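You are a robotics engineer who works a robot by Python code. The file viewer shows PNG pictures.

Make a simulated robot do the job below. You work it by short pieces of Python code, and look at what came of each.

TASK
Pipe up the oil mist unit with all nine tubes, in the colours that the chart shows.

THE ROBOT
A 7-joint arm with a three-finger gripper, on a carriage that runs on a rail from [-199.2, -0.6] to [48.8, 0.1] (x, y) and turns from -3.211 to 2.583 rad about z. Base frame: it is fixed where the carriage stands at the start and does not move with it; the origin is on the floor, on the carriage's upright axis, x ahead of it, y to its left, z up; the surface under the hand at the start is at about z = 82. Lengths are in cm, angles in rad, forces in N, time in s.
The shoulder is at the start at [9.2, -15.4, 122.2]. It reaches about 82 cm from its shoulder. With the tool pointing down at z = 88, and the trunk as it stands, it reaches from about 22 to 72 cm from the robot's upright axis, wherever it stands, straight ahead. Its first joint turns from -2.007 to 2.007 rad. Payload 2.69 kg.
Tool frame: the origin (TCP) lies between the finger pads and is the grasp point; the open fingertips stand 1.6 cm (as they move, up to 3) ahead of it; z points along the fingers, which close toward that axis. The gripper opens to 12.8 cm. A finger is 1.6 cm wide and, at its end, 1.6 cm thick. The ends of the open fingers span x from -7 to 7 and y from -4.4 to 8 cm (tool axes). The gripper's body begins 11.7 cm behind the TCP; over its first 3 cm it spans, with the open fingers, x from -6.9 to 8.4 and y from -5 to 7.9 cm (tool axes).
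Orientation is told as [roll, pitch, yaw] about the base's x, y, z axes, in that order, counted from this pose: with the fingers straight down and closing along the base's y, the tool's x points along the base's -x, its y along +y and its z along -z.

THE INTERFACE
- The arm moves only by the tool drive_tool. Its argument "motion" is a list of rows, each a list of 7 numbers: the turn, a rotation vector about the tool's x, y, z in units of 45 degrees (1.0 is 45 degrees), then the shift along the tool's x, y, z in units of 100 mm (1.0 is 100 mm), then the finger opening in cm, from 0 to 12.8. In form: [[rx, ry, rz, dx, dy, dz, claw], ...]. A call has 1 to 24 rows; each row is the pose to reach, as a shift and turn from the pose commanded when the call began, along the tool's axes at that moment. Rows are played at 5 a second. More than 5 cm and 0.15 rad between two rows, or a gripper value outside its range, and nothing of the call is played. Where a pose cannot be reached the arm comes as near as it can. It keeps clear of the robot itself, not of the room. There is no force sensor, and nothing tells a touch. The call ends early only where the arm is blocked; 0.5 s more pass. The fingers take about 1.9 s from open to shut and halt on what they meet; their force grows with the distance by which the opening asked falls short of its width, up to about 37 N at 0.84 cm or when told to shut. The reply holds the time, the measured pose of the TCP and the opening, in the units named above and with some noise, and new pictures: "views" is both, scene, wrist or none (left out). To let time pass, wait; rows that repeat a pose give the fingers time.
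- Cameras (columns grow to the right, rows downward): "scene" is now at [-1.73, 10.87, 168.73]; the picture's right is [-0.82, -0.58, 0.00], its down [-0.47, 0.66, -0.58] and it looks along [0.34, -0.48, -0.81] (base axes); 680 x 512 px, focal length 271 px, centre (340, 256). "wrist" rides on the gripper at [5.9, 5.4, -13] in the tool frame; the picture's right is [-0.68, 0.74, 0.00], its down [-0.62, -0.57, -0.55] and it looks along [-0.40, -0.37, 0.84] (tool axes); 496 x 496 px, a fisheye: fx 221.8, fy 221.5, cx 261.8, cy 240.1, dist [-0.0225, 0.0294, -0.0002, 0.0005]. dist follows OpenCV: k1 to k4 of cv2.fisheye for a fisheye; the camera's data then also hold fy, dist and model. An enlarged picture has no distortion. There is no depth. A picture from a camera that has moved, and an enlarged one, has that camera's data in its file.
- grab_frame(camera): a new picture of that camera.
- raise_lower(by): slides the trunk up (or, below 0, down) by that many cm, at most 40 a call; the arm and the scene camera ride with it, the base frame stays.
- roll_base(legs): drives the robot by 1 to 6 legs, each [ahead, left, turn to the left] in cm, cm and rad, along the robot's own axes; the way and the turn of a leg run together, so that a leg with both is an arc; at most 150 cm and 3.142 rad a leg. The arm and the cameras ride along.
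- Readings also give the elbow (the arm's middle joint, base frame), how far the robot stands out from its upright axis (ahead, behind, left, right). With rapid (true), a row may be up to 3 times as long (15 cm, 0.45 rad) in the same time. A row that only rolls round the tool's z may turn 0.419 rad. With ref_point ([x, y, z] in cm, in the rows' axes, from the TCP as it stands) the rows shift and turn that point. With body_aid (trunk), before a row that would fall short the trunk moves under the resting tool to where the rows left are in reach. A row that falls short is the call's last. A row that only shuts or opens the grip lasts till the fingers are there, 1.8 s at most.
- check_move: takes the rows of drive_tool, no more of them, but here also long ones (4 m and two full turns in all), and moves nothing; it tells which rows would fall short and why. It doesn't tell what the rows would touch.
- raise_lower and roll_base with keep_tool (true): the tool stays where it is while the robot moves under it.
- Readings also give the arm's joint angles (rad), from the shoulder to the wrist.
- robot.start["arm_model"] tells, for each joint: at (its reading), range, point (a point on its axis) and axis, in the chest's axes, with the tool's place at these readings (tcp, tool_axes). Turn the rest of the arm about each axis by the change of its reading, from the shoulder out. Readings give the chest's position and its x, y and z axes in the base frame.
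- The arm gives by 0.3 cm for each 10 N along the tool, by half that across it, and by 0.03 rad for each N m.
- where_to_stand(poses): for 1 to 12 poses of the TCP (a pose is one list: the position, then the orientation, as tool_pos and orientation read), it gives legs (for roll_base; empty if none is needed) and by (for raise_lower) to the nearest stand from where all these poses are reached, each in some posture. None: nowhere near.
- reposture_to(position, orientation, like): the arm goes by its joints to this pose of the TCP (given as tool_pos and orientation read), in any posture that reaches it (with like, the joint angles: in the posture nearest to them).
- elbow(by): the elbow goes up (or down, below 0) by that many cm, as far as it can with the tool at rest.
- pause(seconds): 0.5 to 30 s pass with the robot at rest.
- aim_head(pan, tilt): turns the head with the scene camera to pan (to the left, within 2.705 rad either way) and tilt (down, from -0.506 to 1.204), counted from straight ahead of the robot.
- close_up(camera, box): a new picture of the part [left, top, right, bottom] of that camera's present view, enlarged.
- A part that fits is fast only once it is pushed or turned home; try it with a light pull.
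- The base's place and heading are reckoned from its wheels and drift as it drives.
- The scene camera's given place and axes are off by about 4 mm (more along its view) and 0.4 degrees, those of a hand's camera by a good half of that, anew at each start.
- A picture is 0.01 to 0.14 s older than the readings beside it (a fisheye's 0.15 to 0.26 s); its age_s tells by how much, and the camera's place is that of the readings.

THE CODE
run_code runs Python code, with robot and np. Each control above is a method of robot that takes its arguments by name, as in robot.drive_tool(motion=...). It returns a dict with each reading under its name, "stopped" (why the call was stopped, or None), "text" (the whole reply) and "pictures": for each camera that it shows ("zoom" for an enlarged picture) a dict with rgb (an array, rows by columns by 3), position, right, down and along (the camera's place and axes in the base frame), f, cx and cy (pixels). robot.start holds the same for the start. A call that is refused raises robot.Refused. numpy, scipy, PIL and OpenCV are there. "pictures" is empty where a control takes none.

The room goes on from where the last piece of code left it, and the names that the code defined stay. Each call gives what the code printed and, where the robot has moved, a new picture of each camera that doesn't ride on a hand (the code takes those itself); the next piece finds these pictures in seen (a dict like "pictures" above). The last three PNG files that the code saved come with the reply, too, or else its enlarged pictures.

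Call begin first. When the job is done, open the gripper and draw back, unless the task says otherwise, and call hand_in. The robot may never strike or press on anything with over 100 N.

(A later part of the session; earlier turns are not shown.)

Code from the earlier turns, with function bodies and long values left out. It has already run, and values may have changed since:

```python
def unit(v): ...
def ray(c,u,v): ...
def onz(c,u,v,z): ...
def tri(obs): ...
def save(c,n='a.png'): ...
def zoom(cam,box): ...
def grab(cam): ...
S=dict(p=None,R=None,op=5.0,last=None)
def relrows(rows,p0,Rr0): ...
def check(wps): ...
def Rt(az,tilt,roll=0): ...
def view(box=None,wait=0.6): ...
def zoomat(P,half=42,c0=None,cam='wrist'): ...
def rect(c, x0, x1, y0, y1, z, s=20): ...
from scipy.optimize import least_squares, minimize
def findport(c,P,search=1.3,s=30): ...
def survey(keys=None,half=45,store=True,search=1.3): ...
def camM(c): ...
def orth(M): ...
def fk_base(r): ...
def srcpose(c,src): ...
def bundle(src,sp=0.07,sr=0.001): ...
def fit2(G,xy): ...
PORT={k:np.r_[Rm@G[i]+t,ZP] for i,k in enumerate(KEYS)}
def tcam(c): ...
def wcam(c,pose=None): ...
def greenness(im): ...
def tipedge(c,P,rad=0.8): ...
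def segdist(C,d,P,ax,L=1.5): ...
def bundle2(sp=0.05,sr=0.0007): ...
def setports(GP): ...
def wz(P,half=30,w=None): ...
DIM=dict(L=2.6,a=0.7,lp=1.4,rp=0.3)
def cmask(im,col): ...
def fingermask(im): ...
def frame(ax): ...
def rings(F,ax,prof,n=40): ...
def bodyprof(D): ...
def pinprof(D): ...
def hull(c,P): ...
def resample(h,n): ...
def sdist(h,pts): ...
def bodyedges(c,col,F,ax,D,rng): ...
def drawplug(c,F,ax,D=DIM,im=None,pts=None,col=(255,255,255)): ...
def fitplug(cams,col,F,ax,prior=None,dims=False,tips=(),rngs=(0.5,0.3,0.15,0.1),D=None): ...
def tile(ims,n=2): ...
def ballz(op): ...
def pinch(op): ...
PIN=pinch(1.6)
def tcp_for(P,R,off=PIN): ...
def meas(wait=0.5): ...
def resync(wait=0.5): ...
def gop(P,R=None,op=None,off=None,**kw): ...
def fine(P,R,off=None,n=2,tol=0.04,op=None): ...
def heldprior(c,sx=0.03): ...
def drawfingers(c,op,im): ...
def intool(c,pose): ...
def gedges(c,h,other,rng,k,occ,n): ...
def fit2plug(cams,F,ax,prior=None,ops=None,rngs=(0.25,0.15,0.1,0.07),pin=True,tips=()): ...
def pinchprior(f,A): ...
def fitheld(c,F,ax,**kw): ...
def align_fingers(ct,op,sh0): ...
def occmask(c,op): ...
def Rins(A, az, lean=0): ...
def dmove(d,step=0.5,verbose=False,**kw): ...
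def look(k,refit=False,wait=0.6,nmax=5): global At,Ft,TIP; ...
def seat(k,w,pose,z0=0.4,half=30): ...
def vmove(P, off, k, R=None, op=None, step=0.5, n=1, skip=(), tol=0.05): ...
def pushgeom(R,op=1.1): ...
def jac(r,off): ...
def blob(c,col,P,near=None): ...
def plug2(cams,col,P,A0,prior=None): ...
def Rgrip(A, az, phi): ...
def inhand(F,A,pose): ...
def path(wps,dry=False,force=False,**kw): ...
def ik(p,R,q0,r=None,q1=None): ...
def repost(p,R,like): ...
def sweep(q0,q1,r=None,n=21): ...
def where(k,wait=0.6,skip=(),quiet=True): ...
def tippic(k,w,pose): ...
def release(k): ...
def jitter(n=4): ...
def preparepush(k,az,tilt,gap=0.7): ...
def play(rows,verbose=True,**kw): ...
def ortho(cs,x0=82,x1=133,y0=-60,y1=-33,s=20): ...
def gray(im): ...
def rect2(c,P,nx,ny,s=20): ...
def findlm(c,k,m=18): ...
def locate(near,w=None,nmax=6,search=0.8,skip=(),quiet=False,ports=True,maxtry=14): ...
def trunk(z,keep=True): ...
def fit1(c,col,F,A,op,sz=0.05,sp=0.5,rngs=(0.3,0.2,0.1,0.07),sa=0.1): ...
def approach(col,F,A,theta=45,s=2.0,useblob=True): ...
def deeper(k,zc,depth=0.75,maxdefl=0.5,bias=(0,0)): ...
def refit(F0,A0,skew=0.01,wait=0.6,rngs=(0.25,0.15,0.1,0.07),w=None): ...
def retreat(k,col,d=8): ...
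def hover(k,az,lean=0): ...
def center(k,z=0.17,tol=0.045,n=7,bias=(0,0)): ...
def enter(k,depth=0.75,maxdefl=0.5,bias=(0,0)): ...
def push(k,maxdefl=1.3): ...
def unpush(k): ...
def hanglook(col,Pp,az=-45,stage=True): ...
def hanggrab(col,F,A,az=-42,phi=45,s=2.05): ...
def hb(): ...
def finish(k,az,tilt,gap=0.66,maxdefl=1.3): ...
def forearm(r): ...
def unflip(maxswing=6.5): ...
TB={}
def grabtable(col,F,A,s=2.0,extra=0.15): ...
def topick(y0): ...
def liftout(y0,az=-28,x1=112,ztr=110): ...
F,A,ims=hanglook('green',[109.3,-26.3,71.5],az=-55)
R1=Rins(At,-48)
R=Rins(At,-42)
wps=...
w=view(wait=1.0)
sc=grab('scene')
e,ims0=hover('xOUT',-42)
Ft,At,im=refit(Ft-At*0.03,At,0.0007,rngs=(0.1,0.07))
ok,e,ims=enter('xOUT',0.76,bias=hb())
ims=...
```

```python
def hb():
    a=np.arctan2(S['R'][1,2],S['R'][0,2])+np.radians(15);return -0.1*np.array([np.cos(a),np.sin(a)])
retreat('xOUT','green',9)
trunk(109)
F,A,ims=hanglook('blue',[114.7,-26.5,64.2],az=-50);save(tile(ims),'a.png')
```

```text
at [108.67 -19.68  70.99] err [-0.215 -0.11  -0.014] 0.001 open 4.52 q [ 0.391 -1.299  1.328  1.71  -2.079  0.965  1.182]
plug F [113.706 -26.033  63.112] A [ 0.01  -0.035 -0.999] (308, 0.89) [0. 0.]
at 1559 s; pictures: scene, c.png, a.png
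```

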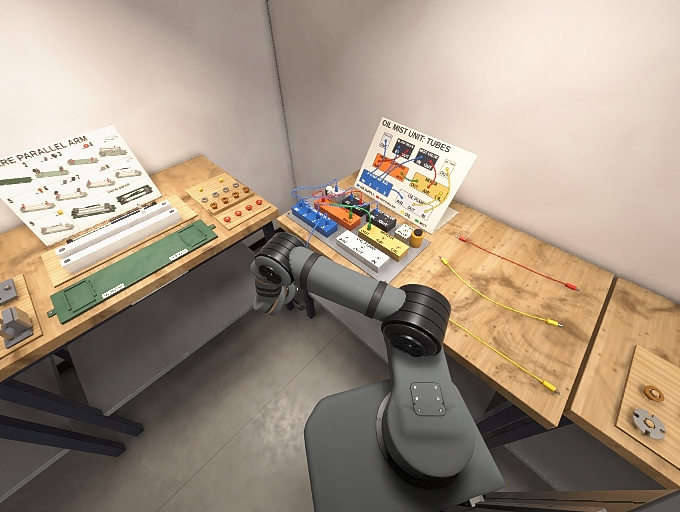

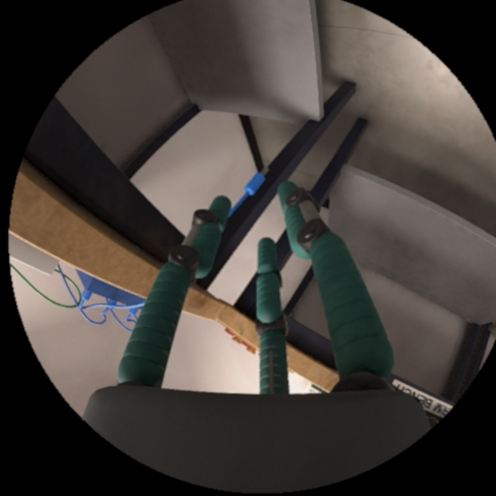

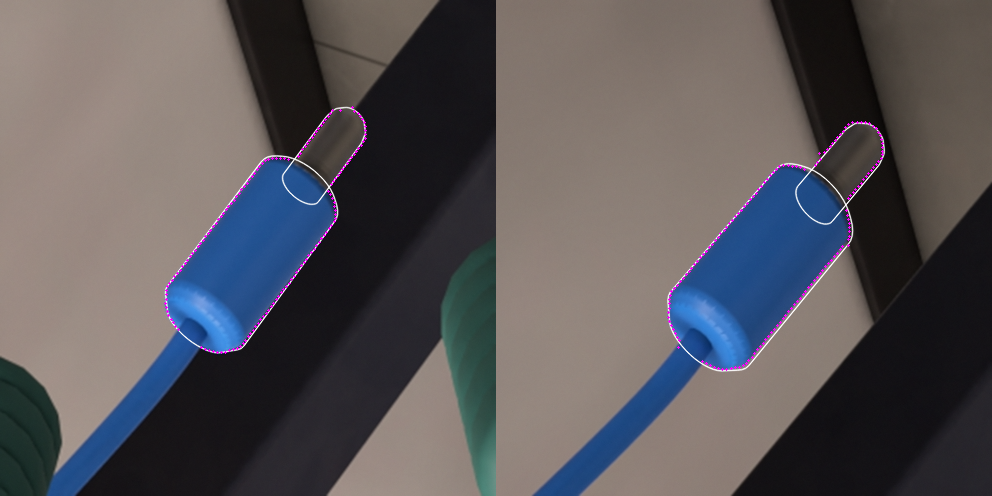

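```python
def fitfree(cams,F,ax,rngs=(0.12,0.07,0.07),sp=0.12):
    F=np.array(F,float);ax=unit(ax);D=DIM;occ=[occmask(c,None) for c in cams];dl=np.zeros(3)
    for rng in rngs:
        E=[]
        for i,(c,oc) in enumerate(zip(cams,occ)):
            f=F+dl*i;k=c['f']/np.dot(f-c['position'],c['along']);hb_=hull(c,rings(f,ax,bodyprof(D)));hp=hull(c,rings(f,ax,pinprof(D)))
            E.append((gedges(c,hb_,hp,rng,k,oc,130),gedges(c,hp,hb_,rng,k,oc,70),k))
        a,b=frame(ax);n=sum(len(e[0])+len(e[1]) for e in E)
        def res(x):
            A=unit(ax+a*x[3]+b*x[4]);out=[]
            for i,(c,(eb,ep,k)) in enumerate(zip(cams,E)):
                f=F+x[:3]+(dl+x[5:])*i
                out+=[sdist(hull(c,rings(f,A,bodyprof(D))),eb)/k/0.02,sdist(hull(c,rings(f,A,pinprof(D),24)),ep)/k/0.02]
            return np.concatenate(out+[(dl+x[5:])/sp])
        def loss(z):
            rho=np.vstack([np.log1p(z),1/(1+z),-1/(1+z)**2]);rho[0,n:]=z[n:];rho[1,n:]=1;rho[2,n:]=0;return rho
        o=least_squares(res,np.zeros(8),loss=loss);F=F+o.x[:3];ax=unit(ax+a*o.x[3]+b*o.x[4]);dl=dl+o.x[5:]
    print('free fit F',F+dl,'A',ax,'dl',dl,n,np.mean(np.abs(o.fun[:n])<2).round(2))
    return F+dl,ax,[drawplug(c,F+dl*i,ax,pts=np.vstack(e[:2])) for i,(c,e) in enumerate(zip(cams,E))]
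def hanglook(col,Pp,az=-45,stage=True,tilt=49):
    Pp=np.array(Pp,float);R=Rt(az,tilt,180);S['op']=4.5
    wps=[(Pp-R[:,2]*13+[0,0,4],R),(Pp-R[:,2]*9,R)]
    if stage: wps=[([Pp[0]-13*np.cos(np.radians(az))/0.707,-19,96],Rt(az*0.7-5,46,180))]+wps
    path(wps,step=2)
    w=view(wait=2.0);c=wz(Pp,60,w);u=blob(c,col,Pp);d=ray(c,*u);P1=c['position']+d*np.linalg.norm(Pp-c['position']);cA=wz(P1,28,w);save(w,'c.png')
    path([(P1-R[:,2]*7+R[:,0]*-4.5+R[:,1]*-2,R)],step=2,verbose=False)
    w=view(wait=1.0);c=wz(P1,50,w);u=blob(c,col,P1);P2,e=tri([(cA,*blob(cA,col,P1)),(c,*u)]);cB=wz(P2,28,w)
    F,A,ims=plug2([cA,cB],col,P2,[0,0,-1]);return fitfree([cA,cB],F,A)
F,A,ims=hanglook('blue',F+[0,0,1.3],az=-50,stage=False);save(tile(ims),'b.png')
Ft,At,ims=hanggrab('blue',F,A,-50,40);save(tile(ims),'a.png')
R1=Rins(At,-45);R=Rins(At,-35)
wps=[([111.5,-22,69],R1),([111,-22,94],R1),([112,-31,107],R),([110,-39,108],R),([106,-39,100],R),(PORT['pAIR']+[-0.3,0.2,8],R)]
print(path(wps,dry=True),S['last']['joint angles'],S['last']['chest position'])
```

```text
at [107.67 -19.19  71.13] err [-0.221 -0.087 -0.086] 0.001 open 4.52 q [ 0.415 -1.349  1.319  1.737 -2.068  0.974  1.201]
plug F [114.564 -26.682  62.524] A [-0.079  0.044 -0.996] (318, 0.99) [0.01 0.01]
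free fit F [114.275 -26.373  62.773] A [-0.037  0.008 -0.999] dl [ 0.18  -0.007 -0.053] 317 0.99
fit [114.137 -26.492  62.836] d [-0.138 -0.12   0.062] (131, 1.0)
  s 3.17  lateral 0.28  outward 2.24  phi 40.1  skew -0.001
fit [114.126 -26.412  62.845] d [-0.011  0.08   0.009] (153, 1.0)
  s 2.07  lateral -0.02  outward 0.43  phi 40.1  skew -0.002
fit [114.168 -26.493  62.854] d [ 0.042 -0.081  0.009] (97, 1.0)
  s 2.09  lateral 0.02  outward -0.13  phi 39.6  skew -0.003
  s 2.35  lateral -0.03  outward 0.17  phi 40.7  skew -0.001
  open 1.53 tip [-0.036  1.527  5.259] (81, 0.91)
every row is in reach [0.304, -0.939, 1.408, 1.452, -1.939, 0.641, 0.909] [48.3, 0.16, 108.52]
at 1581 s; pictures: scene, c.png, b.png, a.png
```

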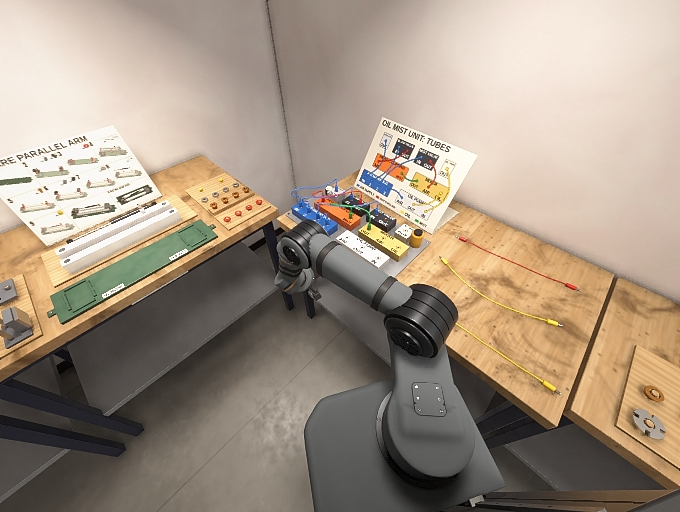

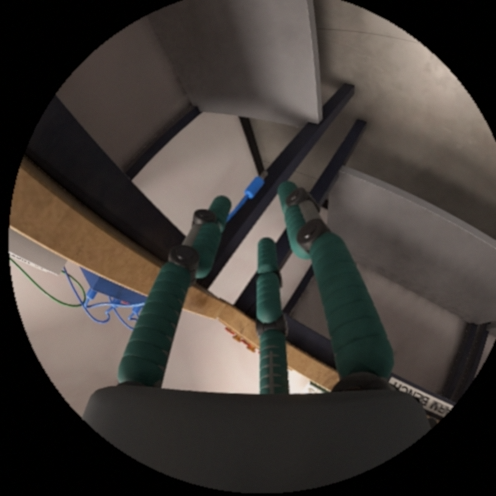

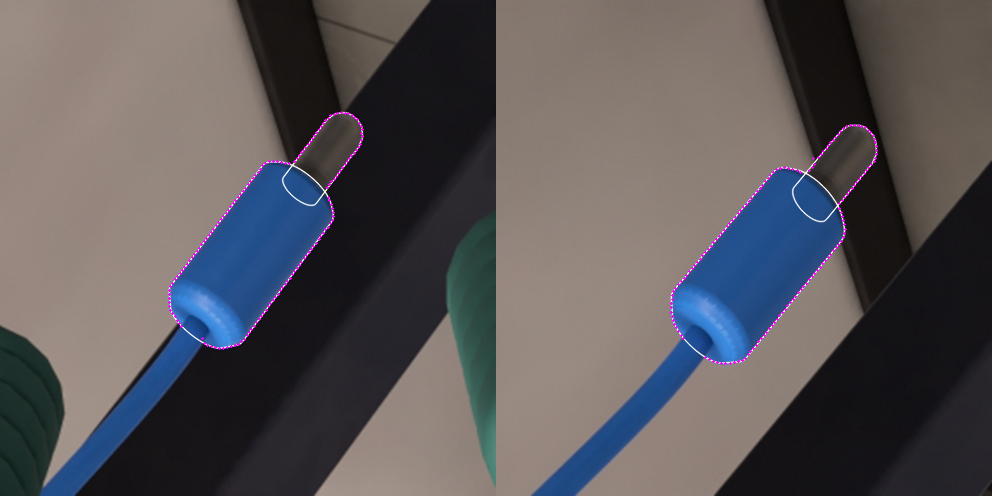

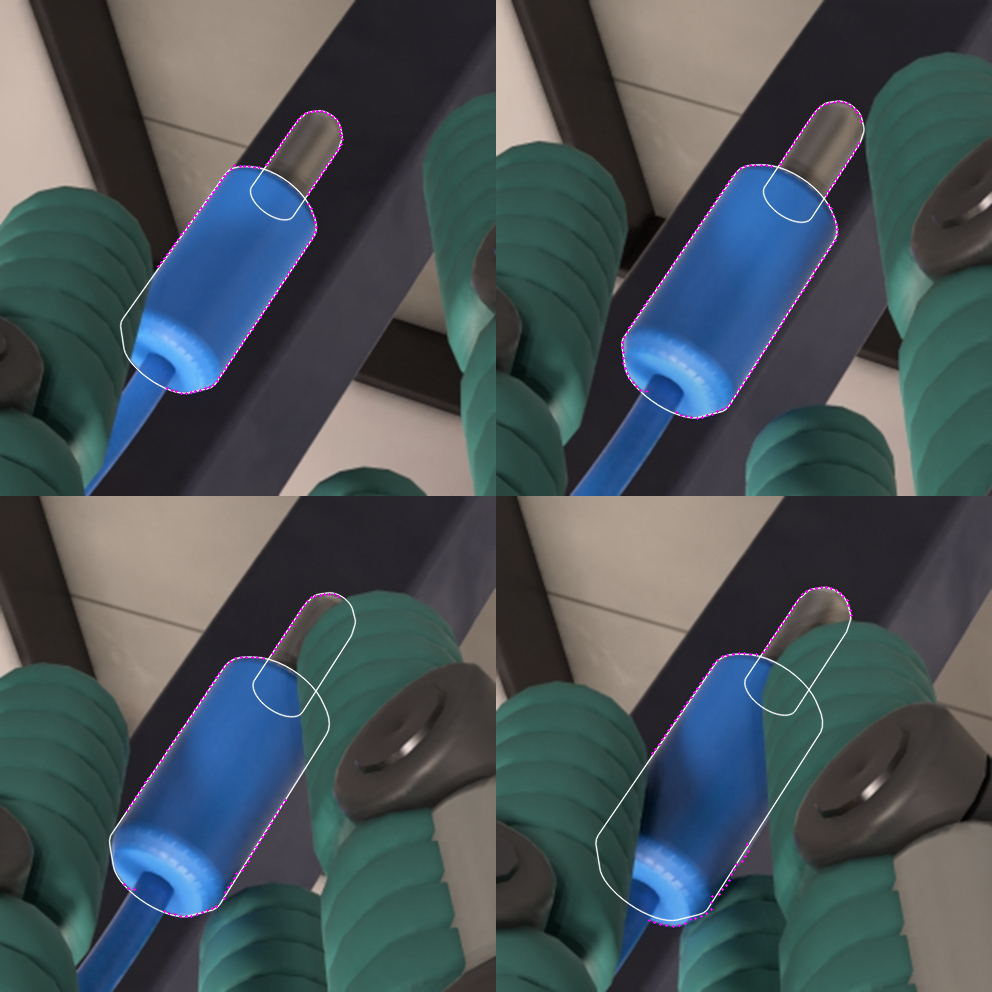

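```python
def refit2(w):
    global Ft,At
    F1,A1,im=refit(Ft,At,0.05,w=w,rngs=(0.15,0.1,0.07))
    sk=np.clip(A1[0]-0.011,-0.002,0.03) if A1[0]>-0.005 else A1[0]*0.5
    Ft,At,im=refit(F1,unit([sk,A1[1],A1[2]]),0.0007,w=w,rngs=(0.1,0.07));return im
r=path(wps,step=1.5)
w=view(wait=1.0);save(w,'c.png')
im=refit2(w)
sc=grab('scene');save(zoomat([110,-40,88],50,sc,'scene'),'b.png')
e,ims0=hover('pAIR',-35);save(tile([im]+ims0,3),'a.png')
```

```text
at [101.41 -36.53  95.78] err [-0.058 -0.019  0.185] 0.001 open 1.53 q [ 0.834 -1.133  0.407  2.11  -1.857  0.272  0.431]
  s 2.29  lateral -0.03  outward 0.11  phi 41.3  skew 0.007
  open 1.53 tip [-0.006  1.567  5.145] (77, 1.0)
  s 2.31  lateral -0.03  outward 0.12  phi 40.7  skew -0.002
  open 1.53 tip [-0.038  1.547  5.197] (79, 1.0)
locate [('pAIR', 0.6), ('pA', 0.8), ('pOUT', 0.5), ('OILp', 0.7), ('xO', 0.4), ('pO', 0.5)] dp [ 0.14  -0.06   0.167] dr [-0.422  0.175 -0.281]
locate [('pAIR', 1.1), ('pA', 1.0), ('pOUT', 0.6), ('OILp', 0.9), ('xO', 0.4), ('pO', 1.1)] dp [ 0.134 -0.018  0.146] dr [-0.379  0.165  0.925]
tip rel port [-0.024 -0.01   0.633] axis [ 0.002 -0.004 -1.   ] q [ 1.045 -1.377  0.588  1.99  -2.054  0.321  0.637]
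at 1606 s; pictures: scene, c.png, b.png, a.png
```

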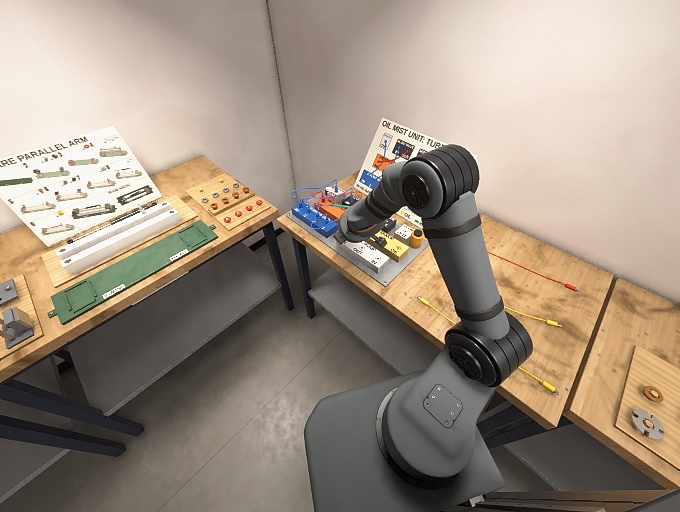

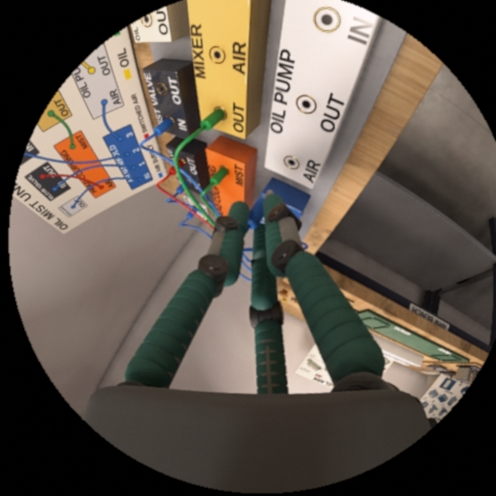

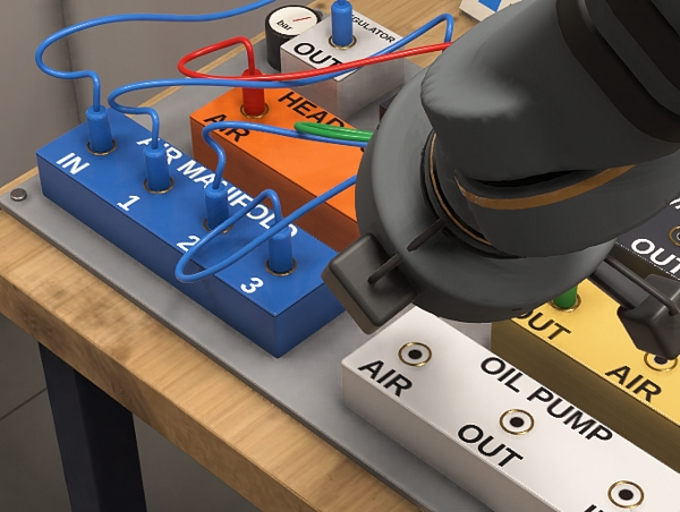

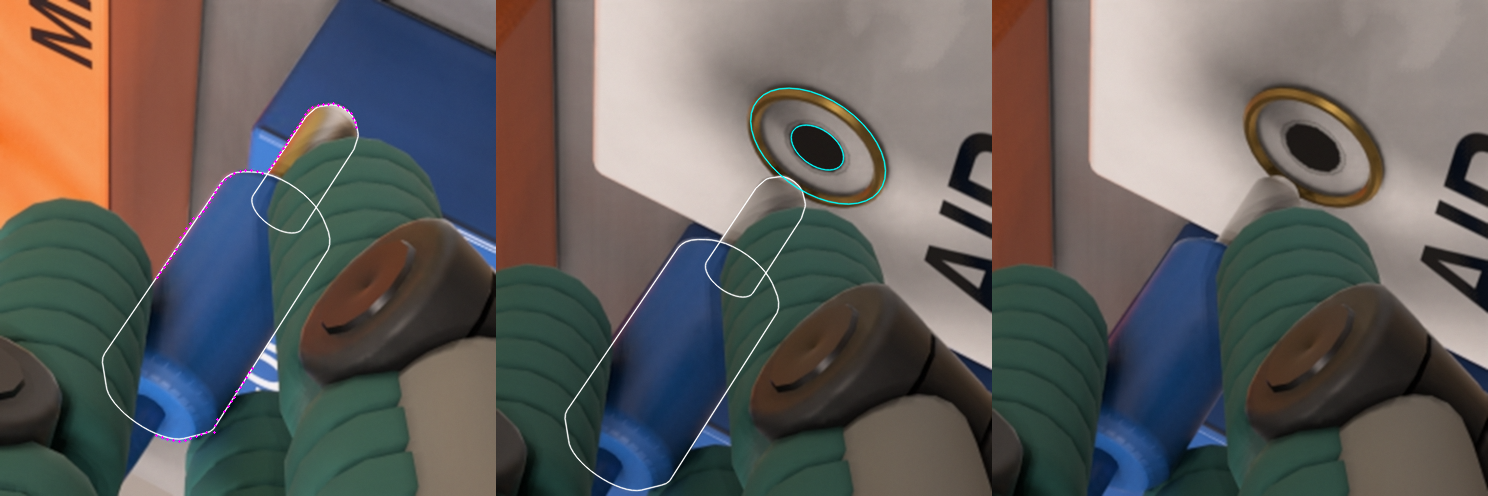

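```python
ok,e,ims=enter('pAIR',0.76,bias=hb())
print(ok,e)
if ok and e[2]<-0.6: ims=ims[2:]+finish('pAIR',-35,38)
save(tile(ims,3),'a.png')
```

```text
c [ 0.073 -0.052  0.637]
 c [-0.009  0.026  0.261]
tip [-0.031  0.022 -0.211] defl 0.01 1.53
tip [-0.034  0.023 -0.335] defl 0.10 1.53
tip [-0.035  0.028 -0.608] defl 0.05 1.53
tip [-0.033  0.029 -0.779] defl 0.10 1.53
True [-0.033  0.029 -0.779]
locate [('pA', 0.6), ('pOUT', 0.8), ('OILp', 0.7), ('xO', 0.3), ('pO', 0.6), ('hM', 0.5)] dp [ 0.071 -0.126  0.134] dr [-0.08  -0.882  0.63 ]
pinch [-0.016  0.004  4.387] 1.04 [ 0.892 -1.19   0.548  2.042 -2.     0.271  0.586]
seat pAIR [0.002 0.019 0.544] [-0.009 -0.005 -1.   ] (70, 1.0)
pinch [-0.125 -0.008  3.871] defl 0.11 gap~0.62 1.04
pinch [0.061 0.007 3.814] defl 0.32 gap~0.62 1.1
pinch [-0.037  0.083  3.705] defl 0.48 gap~0.51 1.1
pinch [-0.069  0.062  3.553] defl 0.60 gap~0.34 1.08
pinch [-0.02   0.048  3.539] defl 0.76 gap~0.33 1.08
pinch [-0.071  0.06   3.142] defl 0.53 gap~-0.07 1.08
pinch [-0.059  0.023  3.144] defl 0.70 gap~-0.07 1.08
HOME
locate [('pOUT', 0.9), ('OILp', 0.6), ('xO', 0.2), ('pO', 0.5), ('PUMP', 0.5), ('xAIR', 0.1)] dp [-0.027 -0.024  0.051] dr [-1.17  -0.467  1.263]
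seat pAIR [-0.013 -0.024  0.028] [-0.01   0.004 -1.   ] (82, 0.88)
at 1647 s; pictures: scene, a.png
```

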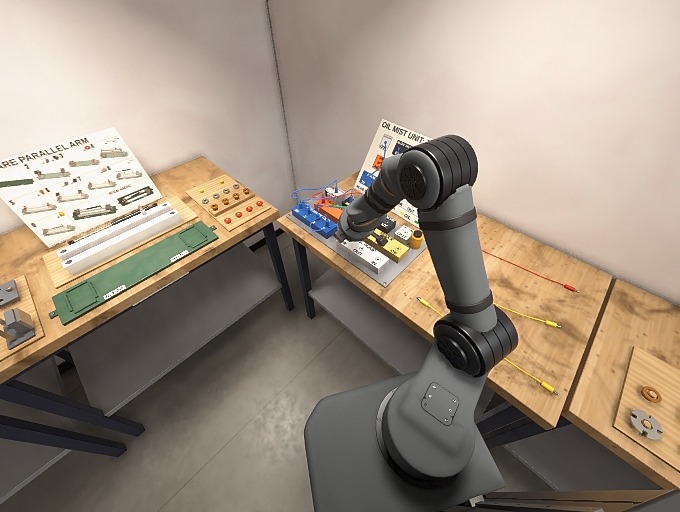

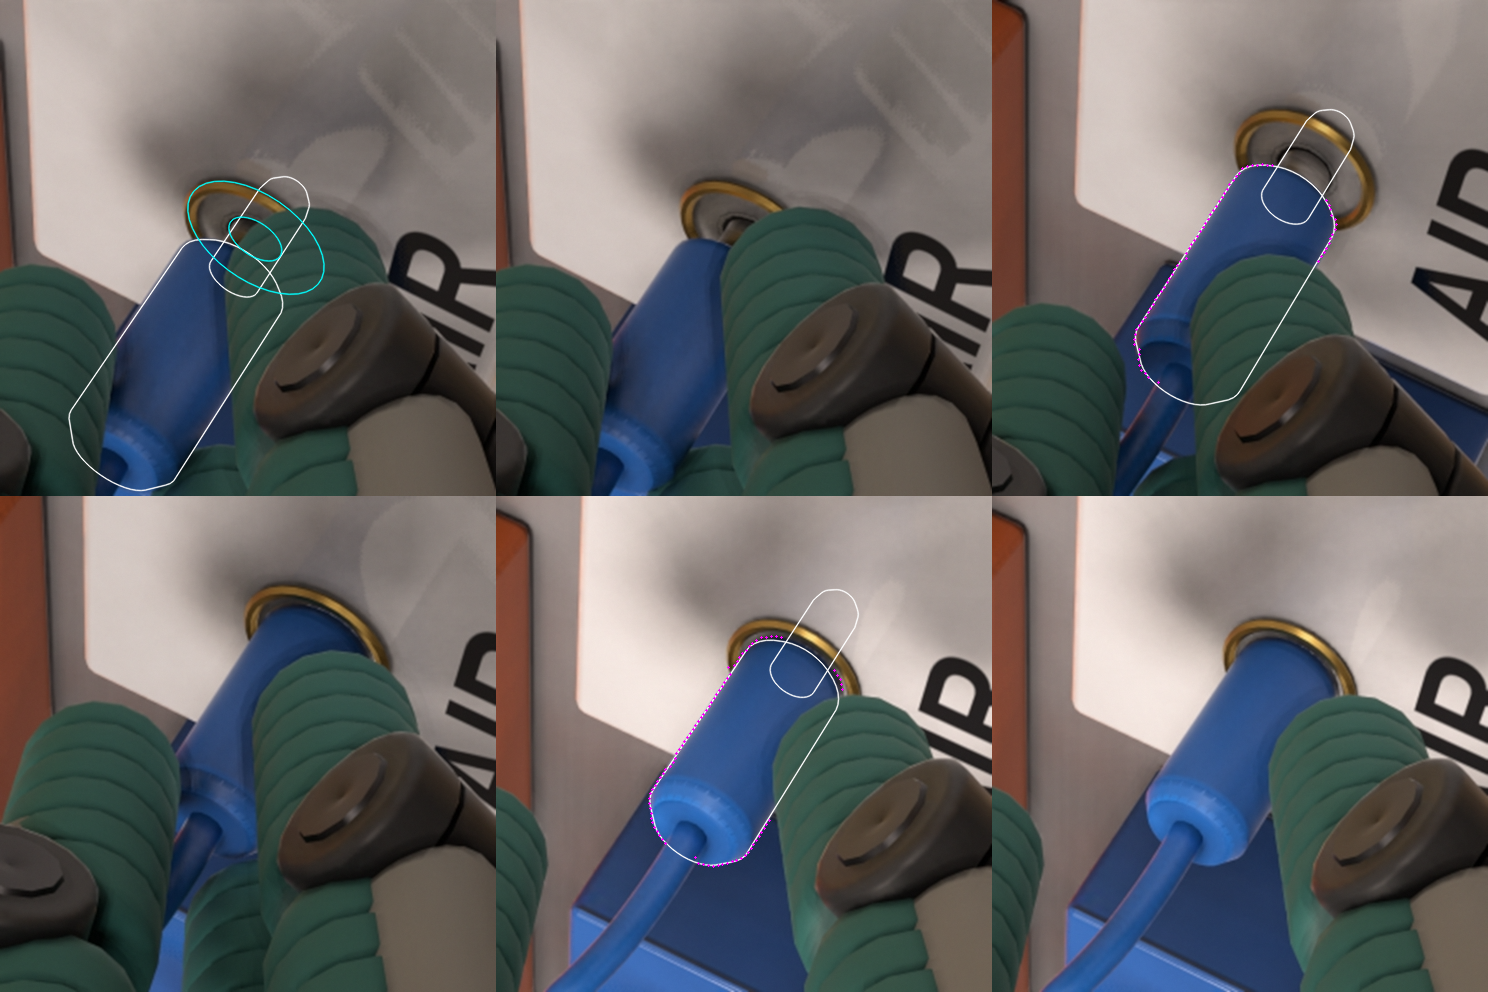

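```python
r=retreat('pAIR','blue',9)
print(r if not isinstance(r,np.ndarray) else r.shape)
import inspect
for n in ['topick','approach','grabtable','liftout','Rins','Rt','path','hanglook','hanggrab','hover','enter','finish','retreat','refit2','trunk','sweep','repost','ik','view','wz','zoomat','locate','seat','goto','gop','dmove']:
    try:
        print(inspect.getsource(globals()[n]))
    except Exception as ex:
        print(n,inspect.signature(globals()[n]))
```

```text
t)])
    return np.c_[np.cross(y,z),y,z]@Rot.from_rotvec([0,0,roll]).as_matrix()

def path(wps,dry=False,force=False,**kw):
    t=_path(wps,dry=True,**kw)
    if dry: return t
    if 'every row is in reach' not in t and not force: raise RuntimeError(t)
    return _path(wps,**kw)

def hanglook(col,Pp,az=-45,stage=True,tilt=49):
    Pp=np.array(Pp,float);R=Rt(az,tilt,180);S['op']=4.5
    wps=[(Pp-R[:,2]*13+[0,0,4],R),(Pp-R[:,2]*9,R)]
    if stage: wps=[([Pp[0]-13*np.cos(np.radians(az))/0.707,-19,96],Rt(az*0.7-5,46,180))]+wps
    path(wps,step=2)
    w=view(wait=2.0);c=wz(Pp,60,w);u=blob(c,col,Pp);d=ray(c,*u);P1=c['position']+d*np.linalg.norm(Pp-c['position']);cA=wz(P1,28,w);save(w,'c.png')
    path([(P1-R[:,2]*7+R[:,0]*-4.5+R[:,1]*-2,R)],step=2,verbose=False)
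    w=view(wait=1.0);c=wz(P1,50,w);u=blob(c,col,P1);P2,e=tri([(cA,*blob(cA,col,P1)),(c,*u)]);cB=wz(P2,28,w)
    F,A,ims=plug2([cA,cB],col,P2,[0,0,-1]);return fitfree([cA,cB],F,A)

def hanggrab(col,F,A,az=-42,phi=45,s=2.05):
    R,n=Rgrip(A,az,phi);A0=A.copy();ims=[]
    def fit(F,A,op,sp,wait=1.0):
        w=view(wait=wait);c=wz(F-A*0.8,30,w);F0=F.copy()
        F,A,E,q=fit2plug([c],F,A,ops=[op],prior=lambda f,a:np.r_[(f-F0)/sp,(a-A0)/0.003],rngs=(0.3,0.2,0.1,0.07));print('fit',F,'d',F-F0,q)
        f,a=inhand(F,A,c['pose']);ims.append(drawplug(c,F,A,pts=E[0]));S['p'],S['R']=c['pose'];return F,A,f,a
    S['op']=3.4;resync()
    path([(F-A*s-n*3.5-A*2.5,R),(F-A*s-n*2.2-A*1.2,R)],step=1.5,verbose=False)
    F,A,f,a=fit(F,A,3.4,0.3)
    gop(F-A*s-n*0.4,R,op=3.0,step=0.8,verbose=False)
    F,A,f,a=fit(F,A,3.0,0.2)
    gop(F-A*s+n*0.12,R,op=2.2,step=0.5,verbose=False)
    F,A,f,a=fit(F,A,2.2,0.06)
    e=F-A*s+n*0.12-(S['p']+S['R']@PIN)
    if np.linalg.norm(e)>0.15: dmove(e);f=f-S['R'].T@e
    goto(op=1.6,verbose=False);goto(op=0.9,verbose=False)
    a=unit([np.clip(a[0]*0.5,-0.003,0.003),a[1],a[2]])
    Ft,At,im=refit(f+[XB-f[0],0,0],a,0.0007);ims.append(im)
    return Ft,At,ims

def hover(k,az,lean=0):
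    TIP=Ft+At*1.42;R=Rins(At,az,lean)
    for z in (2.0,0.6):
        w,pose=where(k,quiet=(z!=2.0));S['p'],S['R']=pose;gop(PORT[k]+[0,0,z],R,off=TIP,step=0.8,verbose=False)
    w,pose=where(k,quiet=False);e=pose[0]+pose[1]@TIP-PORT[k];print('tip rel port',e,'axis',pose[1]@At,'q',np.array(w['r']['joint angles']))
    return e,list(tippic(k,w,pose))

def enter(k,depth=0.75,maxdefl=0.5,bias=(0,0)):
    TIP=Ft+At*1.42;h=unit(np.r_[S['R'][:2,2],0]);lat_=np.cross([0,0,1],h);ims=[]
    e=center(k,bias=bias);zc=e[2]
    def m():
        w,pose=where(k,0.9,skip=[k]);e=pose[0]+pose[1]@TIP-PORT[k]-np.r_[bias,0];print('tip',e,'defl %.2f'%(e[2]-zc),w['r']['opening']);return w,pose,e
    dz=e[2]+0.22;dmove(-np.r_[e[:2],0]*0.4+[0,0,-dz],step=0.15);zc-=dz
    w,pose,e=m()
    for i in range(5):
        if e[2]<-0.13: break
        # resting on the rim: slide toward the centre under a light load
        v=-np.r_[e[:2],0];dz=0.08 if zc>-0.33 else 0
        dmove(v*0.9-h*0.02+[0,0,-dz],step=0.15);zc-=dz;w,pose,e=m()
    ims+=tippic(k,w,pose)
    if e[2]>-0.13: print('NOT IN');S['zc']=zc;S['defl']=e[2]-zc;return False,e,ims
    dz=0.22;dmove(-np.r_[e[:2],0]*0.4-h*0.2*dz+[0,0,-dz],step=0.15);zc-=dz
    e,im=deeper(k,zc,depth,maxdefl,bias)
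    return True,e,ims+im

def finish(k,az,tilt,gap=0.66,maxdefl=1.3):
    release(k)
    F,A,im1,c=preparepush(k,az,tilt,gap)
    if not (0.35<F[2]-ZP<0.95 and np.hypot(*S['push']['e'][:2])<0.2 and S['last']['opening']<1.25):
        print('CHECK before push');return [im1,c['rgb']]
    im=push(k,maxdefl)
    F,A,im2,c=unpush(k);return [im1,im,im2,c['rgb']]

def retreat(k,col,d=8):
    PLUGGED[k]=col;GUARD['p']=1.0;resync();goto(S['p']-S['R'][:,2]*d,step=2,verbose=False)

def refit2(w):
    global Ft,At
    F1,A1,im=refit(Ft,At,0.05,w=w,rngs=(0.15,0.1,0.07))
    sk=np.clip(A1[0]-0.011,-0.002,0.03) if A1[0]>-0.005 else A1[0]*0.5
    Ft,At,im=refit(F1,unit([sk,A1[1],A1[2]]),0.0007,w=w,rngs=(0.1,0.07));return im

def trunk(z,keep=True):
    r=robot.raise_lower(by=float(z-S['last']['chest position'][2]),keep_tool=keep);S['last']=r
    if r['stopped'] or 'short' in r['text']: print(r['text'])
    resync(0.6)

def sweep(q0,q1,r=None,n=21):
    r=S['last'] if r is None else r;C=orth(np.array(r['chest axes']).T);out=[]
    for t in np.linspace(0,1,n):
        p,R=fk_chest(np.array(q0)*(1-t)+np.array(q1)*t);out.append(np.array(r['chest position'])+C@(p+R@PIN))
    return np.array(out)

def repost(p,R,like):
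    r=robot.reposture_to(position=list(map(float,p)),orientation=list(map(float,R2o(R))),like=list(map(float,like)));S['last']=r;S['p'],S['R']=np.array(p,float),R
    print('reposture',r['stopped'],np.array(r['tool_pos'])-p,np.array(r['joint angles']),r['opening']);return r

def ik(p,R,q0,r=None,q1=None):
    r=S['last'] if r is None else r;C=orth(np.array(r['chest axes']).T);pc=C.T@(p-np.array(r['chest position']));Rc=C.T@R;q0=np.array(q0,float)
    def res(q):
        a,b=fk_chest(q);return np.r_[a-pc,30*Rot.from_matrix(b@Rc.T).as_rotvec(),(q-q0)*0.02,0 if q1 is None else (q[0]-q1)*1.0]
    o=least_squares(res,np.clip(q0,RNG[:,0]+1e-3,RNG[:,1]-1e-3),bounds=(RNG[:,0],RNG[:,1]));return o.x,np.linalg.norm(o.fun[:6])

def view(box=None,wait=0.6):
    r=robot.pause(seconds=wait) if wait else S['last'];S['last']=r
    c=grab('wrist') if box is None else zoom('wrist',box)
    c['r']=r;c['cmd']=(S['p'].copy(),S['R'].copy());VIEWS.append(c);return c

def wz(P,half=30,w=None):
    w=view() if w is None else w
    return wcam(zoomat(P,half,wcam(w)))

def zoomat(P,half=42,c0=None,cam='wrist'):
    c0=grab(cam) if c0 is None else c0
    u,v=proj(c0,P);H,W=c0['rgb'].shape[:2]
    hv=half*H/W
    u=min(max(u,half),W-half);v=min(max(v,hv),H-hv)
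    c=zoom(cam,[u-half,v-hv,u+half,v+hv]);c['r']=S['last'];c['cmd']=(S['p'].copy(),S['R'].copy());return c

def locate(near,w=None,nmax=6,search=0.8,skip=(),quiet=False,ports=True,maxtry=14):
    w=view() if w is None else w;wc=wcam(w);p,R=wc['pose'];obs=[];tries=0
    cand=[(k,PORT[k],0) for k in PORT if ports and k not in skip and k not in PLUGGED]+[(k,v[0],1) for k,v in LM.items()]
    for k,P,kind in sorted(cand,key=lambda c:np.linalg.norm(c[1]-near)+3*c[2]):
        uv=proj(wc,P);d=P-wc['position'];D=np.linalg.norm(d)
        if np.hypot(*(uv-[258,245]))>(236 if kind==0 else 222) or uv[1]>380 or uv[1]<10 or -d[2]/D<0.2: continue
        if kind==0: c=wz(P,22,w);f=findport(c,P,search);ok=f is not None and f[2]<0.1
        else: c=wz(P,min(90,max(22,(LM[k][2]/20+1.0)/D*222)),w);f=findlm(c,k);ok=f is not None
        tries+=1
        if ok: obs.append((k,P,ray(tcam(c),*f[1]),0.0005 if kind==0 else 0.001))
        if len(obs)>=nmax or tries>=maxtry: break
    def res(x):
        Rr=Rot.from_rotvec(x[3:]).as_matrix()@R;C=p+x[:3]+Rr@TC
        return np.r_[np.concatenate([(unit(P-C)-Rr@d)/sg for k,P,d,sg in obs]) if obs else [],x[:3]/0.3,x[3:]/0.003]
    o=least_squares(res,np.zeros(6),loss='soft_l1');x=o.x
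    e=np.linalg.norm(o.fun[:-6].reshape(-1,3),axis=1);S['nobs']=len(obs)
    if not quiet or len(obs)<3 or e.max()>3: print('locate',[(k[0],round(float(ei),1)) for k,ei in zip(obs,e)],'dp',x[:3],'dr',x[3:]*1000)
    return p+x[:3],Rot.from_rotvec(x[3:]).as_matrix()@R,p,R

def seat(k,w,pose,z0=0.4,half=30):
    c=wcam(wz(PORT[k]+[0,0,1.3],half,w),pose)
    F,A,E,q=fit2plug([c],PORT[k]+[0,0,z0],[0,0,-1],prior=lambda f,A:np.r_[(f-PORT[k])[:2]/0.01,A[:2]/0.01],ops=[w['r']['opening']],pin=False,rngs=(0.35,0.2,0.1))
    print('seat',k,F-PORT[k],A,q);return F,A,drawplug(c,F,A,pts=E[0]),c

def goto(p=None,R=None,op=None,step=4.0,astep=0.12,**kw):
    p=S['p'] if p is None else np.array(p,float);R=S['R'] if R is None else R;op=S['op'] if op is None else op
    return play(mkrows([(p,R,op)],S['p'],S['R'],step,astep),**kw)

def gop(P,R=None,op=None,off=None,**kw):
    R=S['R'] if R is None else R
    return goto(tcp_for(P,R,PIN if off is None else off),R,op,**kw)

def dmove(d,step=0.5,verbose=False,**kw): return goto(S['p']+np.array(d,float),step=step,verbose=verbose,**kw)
at 1649 s; pictures: scene
```

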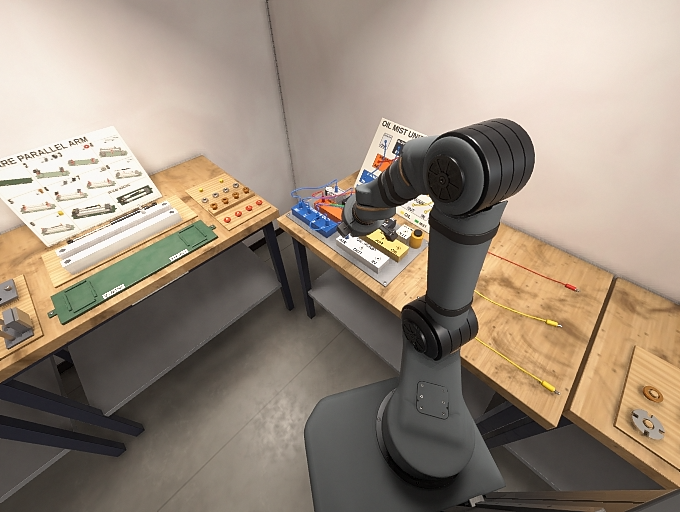

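```python
S['op']=3.6
topick(-42)
w=view(wait=1.0);save(w,'a.png')
sc=grab('scene');z=zoomat([60,-50,82],150,sc,'scene');save(z,'b.png')
print(S['last']['joint angles'])
```

```text
[1.717, -1.203, 0.702, 2.168, 1.405, 0.489, -1.089]
at 1662 s; pictures: scene, a.png, b.png
```

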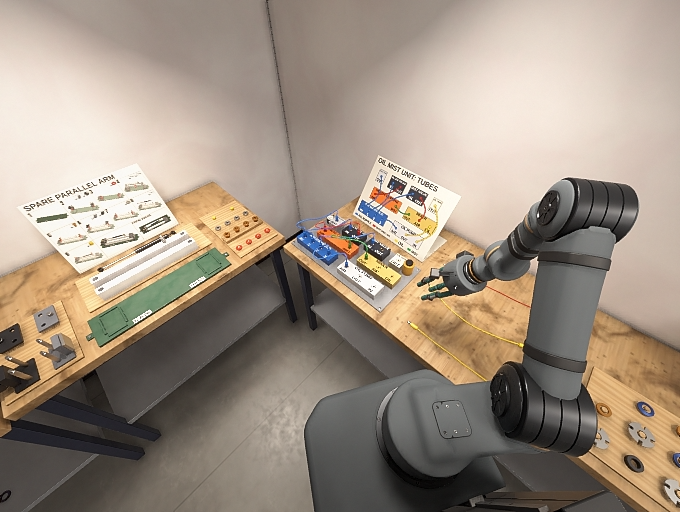

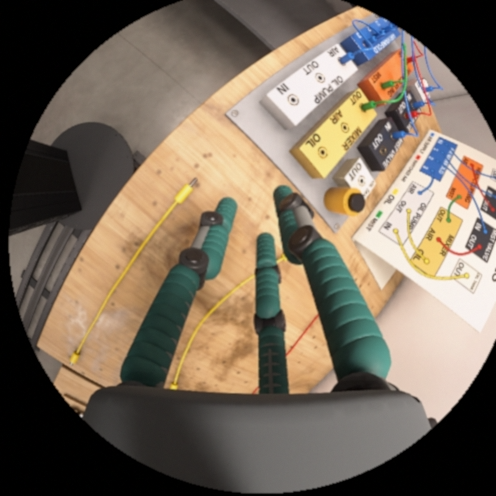

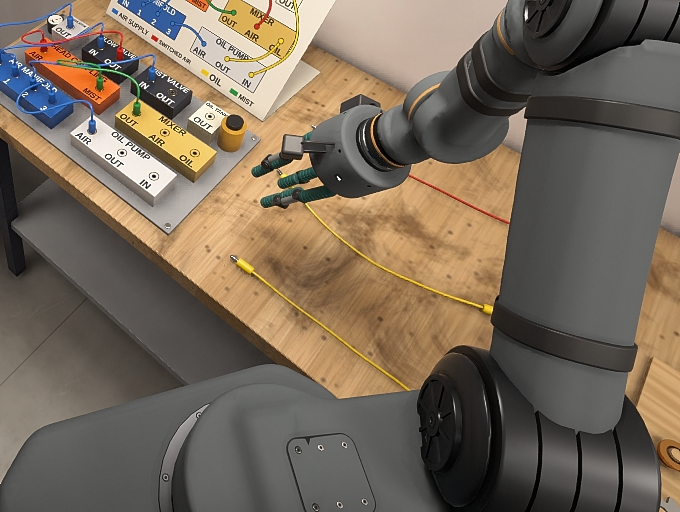

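```python
z=zoom('scene',[350,150,470,265]);save(z,'b.png')
c=wz(TB['y1'],30,w);save(c,'a.png')
print(onz(c,*blob(c,'yellow',TB['y1']-[1.3,0,0]),82.88))
F=TB['y1'];A=np.array([1.,0,0]);R=Rt(0,48,0)
print(path([(F-A*2-R[:,2]*4.5+[0,0,0.5],R),(F-A*2,R)],dry=True))
```

```text
Traceback (most recent call last):
  File "code123", line 3, in <module>
    print(onz(c,*blob(c,'yellow',TB['y1']-[1.3,0,0]),82.88))
                 ~~~~^^^^^^^^^^^^^^^^^^^^^^^^^^^^^^^
  File "code48", line 7, in blob
    return cen[min(cand,key=lambda i:np.linalg.norm(cen[i]-u))]
               ~~~^^^^^^^^^^^^^^^^^^^^^^^^^^^^^^^^^^^^^^^^^^^^
ValueError: min() iterable argument is empty
at 1662 s; pictures: b.png, a.png
```

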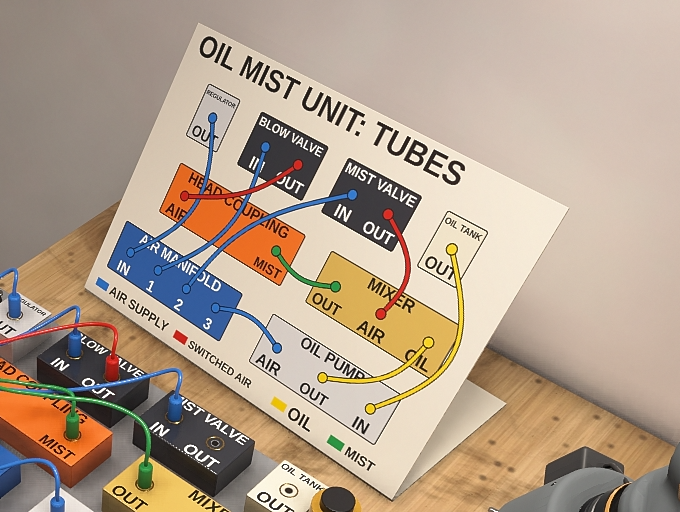

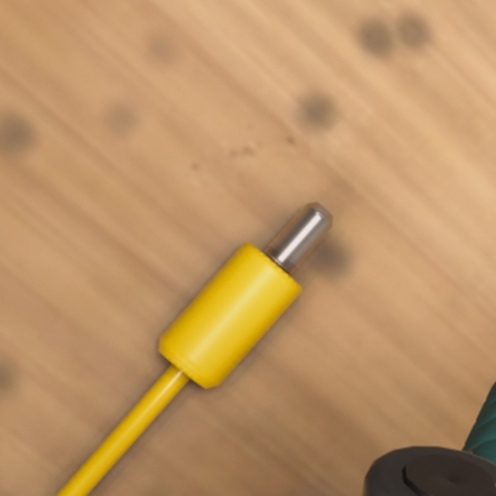

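```python
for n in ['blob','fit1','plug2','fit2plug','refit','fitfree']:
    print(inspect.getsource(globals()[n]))
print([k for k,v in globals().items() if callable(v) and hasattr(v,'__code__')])
import cv2
hsv=cv2.cvtColor(c['rgb'],cv2.COLOR_RGB2HSV)
for u,v in [(230,315),(250,270),(215,370),(180,340),(280,300),(130,430),(100,200),(330,260)]: print(c['rgb'][v,u],hsv[v,u])
```

```text
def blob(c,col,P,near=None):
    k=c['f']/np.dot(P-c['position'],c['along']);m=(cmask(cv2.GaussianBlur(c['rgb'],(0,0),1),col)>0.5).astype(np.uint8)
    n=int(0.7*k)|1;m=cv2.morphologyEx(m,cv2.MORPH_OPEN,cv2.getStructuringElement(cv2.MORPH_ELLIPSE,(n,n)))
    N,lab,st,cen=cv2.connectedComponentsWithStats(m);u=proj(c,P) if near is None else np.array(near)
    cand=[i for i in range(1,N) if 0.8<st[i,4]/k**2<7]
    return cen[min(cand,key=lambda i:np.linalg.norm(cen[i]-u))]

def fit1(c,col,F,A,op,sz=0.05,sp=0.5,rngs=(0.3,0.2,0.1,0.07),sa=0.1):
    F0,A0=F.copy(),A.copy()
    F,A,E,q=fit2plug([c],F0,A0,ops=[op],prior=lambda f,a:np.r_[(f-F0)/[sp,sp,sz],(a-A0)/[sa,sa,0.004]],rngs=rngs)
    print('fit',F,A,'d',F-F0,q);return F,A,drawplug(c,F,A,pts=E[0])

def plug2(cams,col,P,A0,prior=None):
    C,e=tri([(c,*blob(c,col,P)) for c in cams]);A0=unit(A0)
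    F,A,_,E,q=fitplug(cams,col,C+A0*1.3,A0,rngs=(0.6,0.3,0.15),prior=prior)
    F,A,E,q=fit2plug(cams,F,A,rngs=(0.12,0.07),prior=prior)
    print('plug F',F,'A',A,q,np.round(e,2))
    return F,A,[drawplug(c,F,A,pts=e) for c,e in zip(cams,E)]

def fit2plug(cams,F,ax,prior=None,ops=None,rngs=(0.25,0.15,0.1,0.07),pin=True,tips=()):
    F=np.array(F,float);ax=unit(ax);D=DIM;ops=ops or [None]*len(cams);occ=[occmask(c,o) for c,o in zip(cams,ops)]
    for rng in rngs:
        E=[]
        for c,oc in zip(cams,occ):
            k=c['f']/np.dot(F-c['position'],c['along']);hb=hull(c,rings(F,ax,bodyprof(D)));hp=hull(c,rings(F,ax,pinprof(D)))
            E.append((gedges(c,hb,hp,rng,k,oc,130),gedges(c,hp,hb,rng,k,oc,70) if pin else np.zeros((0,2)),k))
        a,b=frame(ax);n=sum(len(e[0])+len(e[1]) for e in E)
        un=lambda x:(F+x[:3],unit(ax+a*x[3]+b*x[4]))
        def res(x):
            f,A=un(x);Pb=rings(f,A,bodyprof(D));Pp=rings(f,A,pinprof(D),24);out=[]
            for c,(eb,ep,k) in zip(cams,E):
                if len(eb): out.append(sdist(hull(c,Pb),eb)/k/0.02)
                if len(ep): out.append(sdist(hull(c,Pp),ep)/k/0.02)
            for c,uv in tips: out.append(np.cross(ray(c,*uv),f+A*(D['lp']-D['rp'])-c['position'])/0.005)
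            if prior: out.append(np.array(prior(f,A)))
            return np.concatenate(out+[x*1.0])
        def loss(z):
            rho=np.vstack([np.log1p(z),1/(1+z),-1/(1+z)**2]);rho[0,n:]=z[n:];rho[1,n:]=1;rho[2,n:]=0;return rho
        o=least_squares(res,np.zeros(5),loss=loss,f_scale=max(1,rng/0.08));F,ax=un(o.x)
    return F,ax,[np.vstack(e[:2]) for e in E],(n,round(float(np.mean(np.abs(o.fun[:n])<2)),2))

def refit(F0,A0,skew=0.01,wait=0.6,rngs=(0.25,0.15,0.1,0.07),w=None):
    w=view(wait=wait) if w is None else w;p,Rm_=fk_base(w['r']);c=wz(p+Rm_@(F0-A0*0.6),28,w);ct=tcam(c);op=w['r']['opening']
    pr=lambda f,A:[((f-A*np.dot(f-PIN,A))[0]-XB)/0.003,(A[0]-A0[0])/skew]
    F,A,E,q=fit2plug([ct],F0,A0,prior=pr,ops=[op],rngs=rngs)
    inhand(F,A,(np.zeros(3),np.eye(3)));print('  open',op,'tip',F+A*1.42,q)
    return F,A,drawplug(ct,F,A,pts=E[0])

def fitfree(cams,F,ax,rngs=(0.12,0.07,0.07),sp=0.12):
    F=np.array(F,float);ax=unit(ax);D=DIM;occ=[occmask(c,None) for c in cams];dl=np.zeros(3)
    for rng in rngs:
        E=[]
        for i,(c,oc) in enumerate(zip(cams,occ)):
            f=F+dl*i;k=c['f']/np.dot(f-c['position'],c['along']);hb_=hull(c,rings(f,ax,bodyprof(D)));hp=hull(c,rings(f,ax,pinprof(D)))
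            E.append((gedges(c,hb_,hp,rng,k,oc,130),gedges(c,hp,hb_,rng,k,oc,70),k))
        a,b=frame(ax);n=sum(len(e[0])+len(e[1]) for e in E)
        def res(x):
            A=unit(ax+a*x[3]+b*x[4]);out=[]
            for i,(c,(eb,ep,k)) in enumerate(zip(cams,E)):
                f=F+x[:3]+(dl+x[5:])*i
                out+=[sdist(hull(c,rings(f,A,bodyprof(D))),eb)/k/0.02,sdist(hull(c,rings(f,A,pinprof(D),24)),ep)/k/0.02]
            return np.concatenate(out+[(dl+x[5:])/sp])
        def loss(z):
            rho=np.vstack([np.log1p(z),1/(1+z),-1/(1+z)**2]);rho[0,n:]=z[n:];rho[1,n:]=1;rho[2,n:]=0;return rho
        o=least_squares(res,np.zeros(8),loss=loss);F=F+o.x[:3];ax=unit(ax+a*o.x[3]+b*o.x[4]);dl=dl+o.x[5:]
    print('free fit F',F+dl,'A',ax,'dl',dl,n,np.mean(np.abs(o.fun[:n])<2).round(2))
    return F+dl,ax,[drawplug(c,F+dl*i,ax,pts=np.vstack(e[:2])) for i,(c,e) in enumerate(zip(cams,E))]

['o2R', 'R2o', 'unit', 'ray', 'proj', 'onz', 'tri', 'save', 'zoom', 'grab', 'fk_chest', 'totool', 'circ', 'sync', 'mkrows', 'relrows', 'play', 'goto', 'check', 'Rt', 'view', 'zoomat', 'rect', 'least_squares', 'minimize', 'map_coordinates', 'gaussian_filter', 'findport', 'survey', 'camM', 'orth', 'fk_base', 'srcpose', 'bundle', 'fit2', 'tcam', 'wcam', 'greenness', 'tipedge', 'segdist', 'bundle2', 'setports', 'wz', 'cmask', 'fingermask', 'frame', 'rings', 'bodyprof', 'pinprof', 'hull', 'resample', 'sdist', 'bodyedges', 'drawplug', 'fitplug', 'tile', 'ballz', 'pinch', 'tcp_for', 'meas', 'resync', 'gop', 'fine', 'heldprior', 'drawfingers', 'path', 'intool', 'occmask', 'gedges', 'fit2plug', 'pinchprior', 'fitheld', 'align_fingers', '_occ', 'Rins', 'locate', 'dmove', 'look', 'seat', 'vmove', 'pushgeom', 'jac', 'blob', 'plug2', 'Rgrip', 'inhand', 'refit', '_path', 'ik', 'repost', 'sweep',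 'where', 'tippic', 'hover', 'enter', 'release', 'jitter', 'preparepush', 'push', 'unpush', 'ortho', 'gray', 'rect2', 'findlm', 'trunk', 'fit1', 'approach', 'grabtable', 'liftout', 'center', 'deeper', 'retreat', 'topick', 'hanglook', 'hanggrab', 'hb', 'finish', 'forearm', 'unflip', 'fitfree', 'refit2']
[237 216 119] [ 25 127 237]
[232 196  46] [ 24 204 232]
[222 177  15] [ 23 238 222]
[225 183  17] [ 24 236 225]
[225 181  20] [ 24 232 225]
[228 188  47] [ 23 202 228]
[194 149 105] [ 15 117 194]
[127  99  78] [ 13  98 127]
at 1662 s; pictures: none, as the robot has not moved
```

```python
def cmask(im,col):
    im=im.astype(np.float32);R,G_,B_=im[...,0],im[...,1],im[...,2];s=R+G_+B_+15
    if col=='blue': m=((B_-R)/s-0.06)/0.2
    elif col=='red': m=((R-2*G_)/s-0.08)/0.3
    elif col=='yellow': m=np.minimum(np.minimum(((G_-B_)/np.maximum(R-B_,15)-0.67)/0.25,((R-B_)/s-0.11)/0.1),((R-G_)/s+0.01)/0.04)
    elif col=='green': m=np.minimum(((G_-B_)/s-0.115)/0.12,((G_-R)/s-0.06)/0.15)
    return np.clip(m+0.5,0,1)
C=onz(c,*blob(c,'yellow',TB['y1']-[1.3,0,0]),82.88);print(C)
F=C+[1.3,0,0];A=np.array([1.,0,0])
F,A,im=fit1(c,'yellow',F,A,3.6,sz=0.01);save(im,'a.png')
for th in (48,44,40):
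    R=Rt(np.degrees(np.arctan2(A[1],A[0])),th,0)
    print(th,path([(F-A*2-R[:,2]*4.5+[0,0,0.5],R),(F-A*2,R)],dry=True))
    print(ik(tcp_for(F-A*2,R,PIN),R,S['last']['joint angles']))
```

```text
[ 69.899 -36.779  82.88 ]
fit [ 71.22  -36.736  82.873] [0.999 0.033 0.001] d [ 0.022  0.043 -0.007] (172, 0.97)
48 every row is in reach
(array([ 1.955, -1.183,  1.375,  2.04 ,  1.711,  1.084, -2.2  ]), np.float64(6.537349917779078e-05))
44 every row is in reach
(array([ 1.955, -1.239,  1.321,  2.072,  1.796,  1.008, -2.161]), np.float64(6.789037561826353e-05))
40 every row is in reach
(array([ 1.955, -1.297,  1.271,  2.092,  1.876,  0.925, -2.111]), np.float64(7.02420752179969e-05))
at 1662 s; pictures: scene, a.png
```

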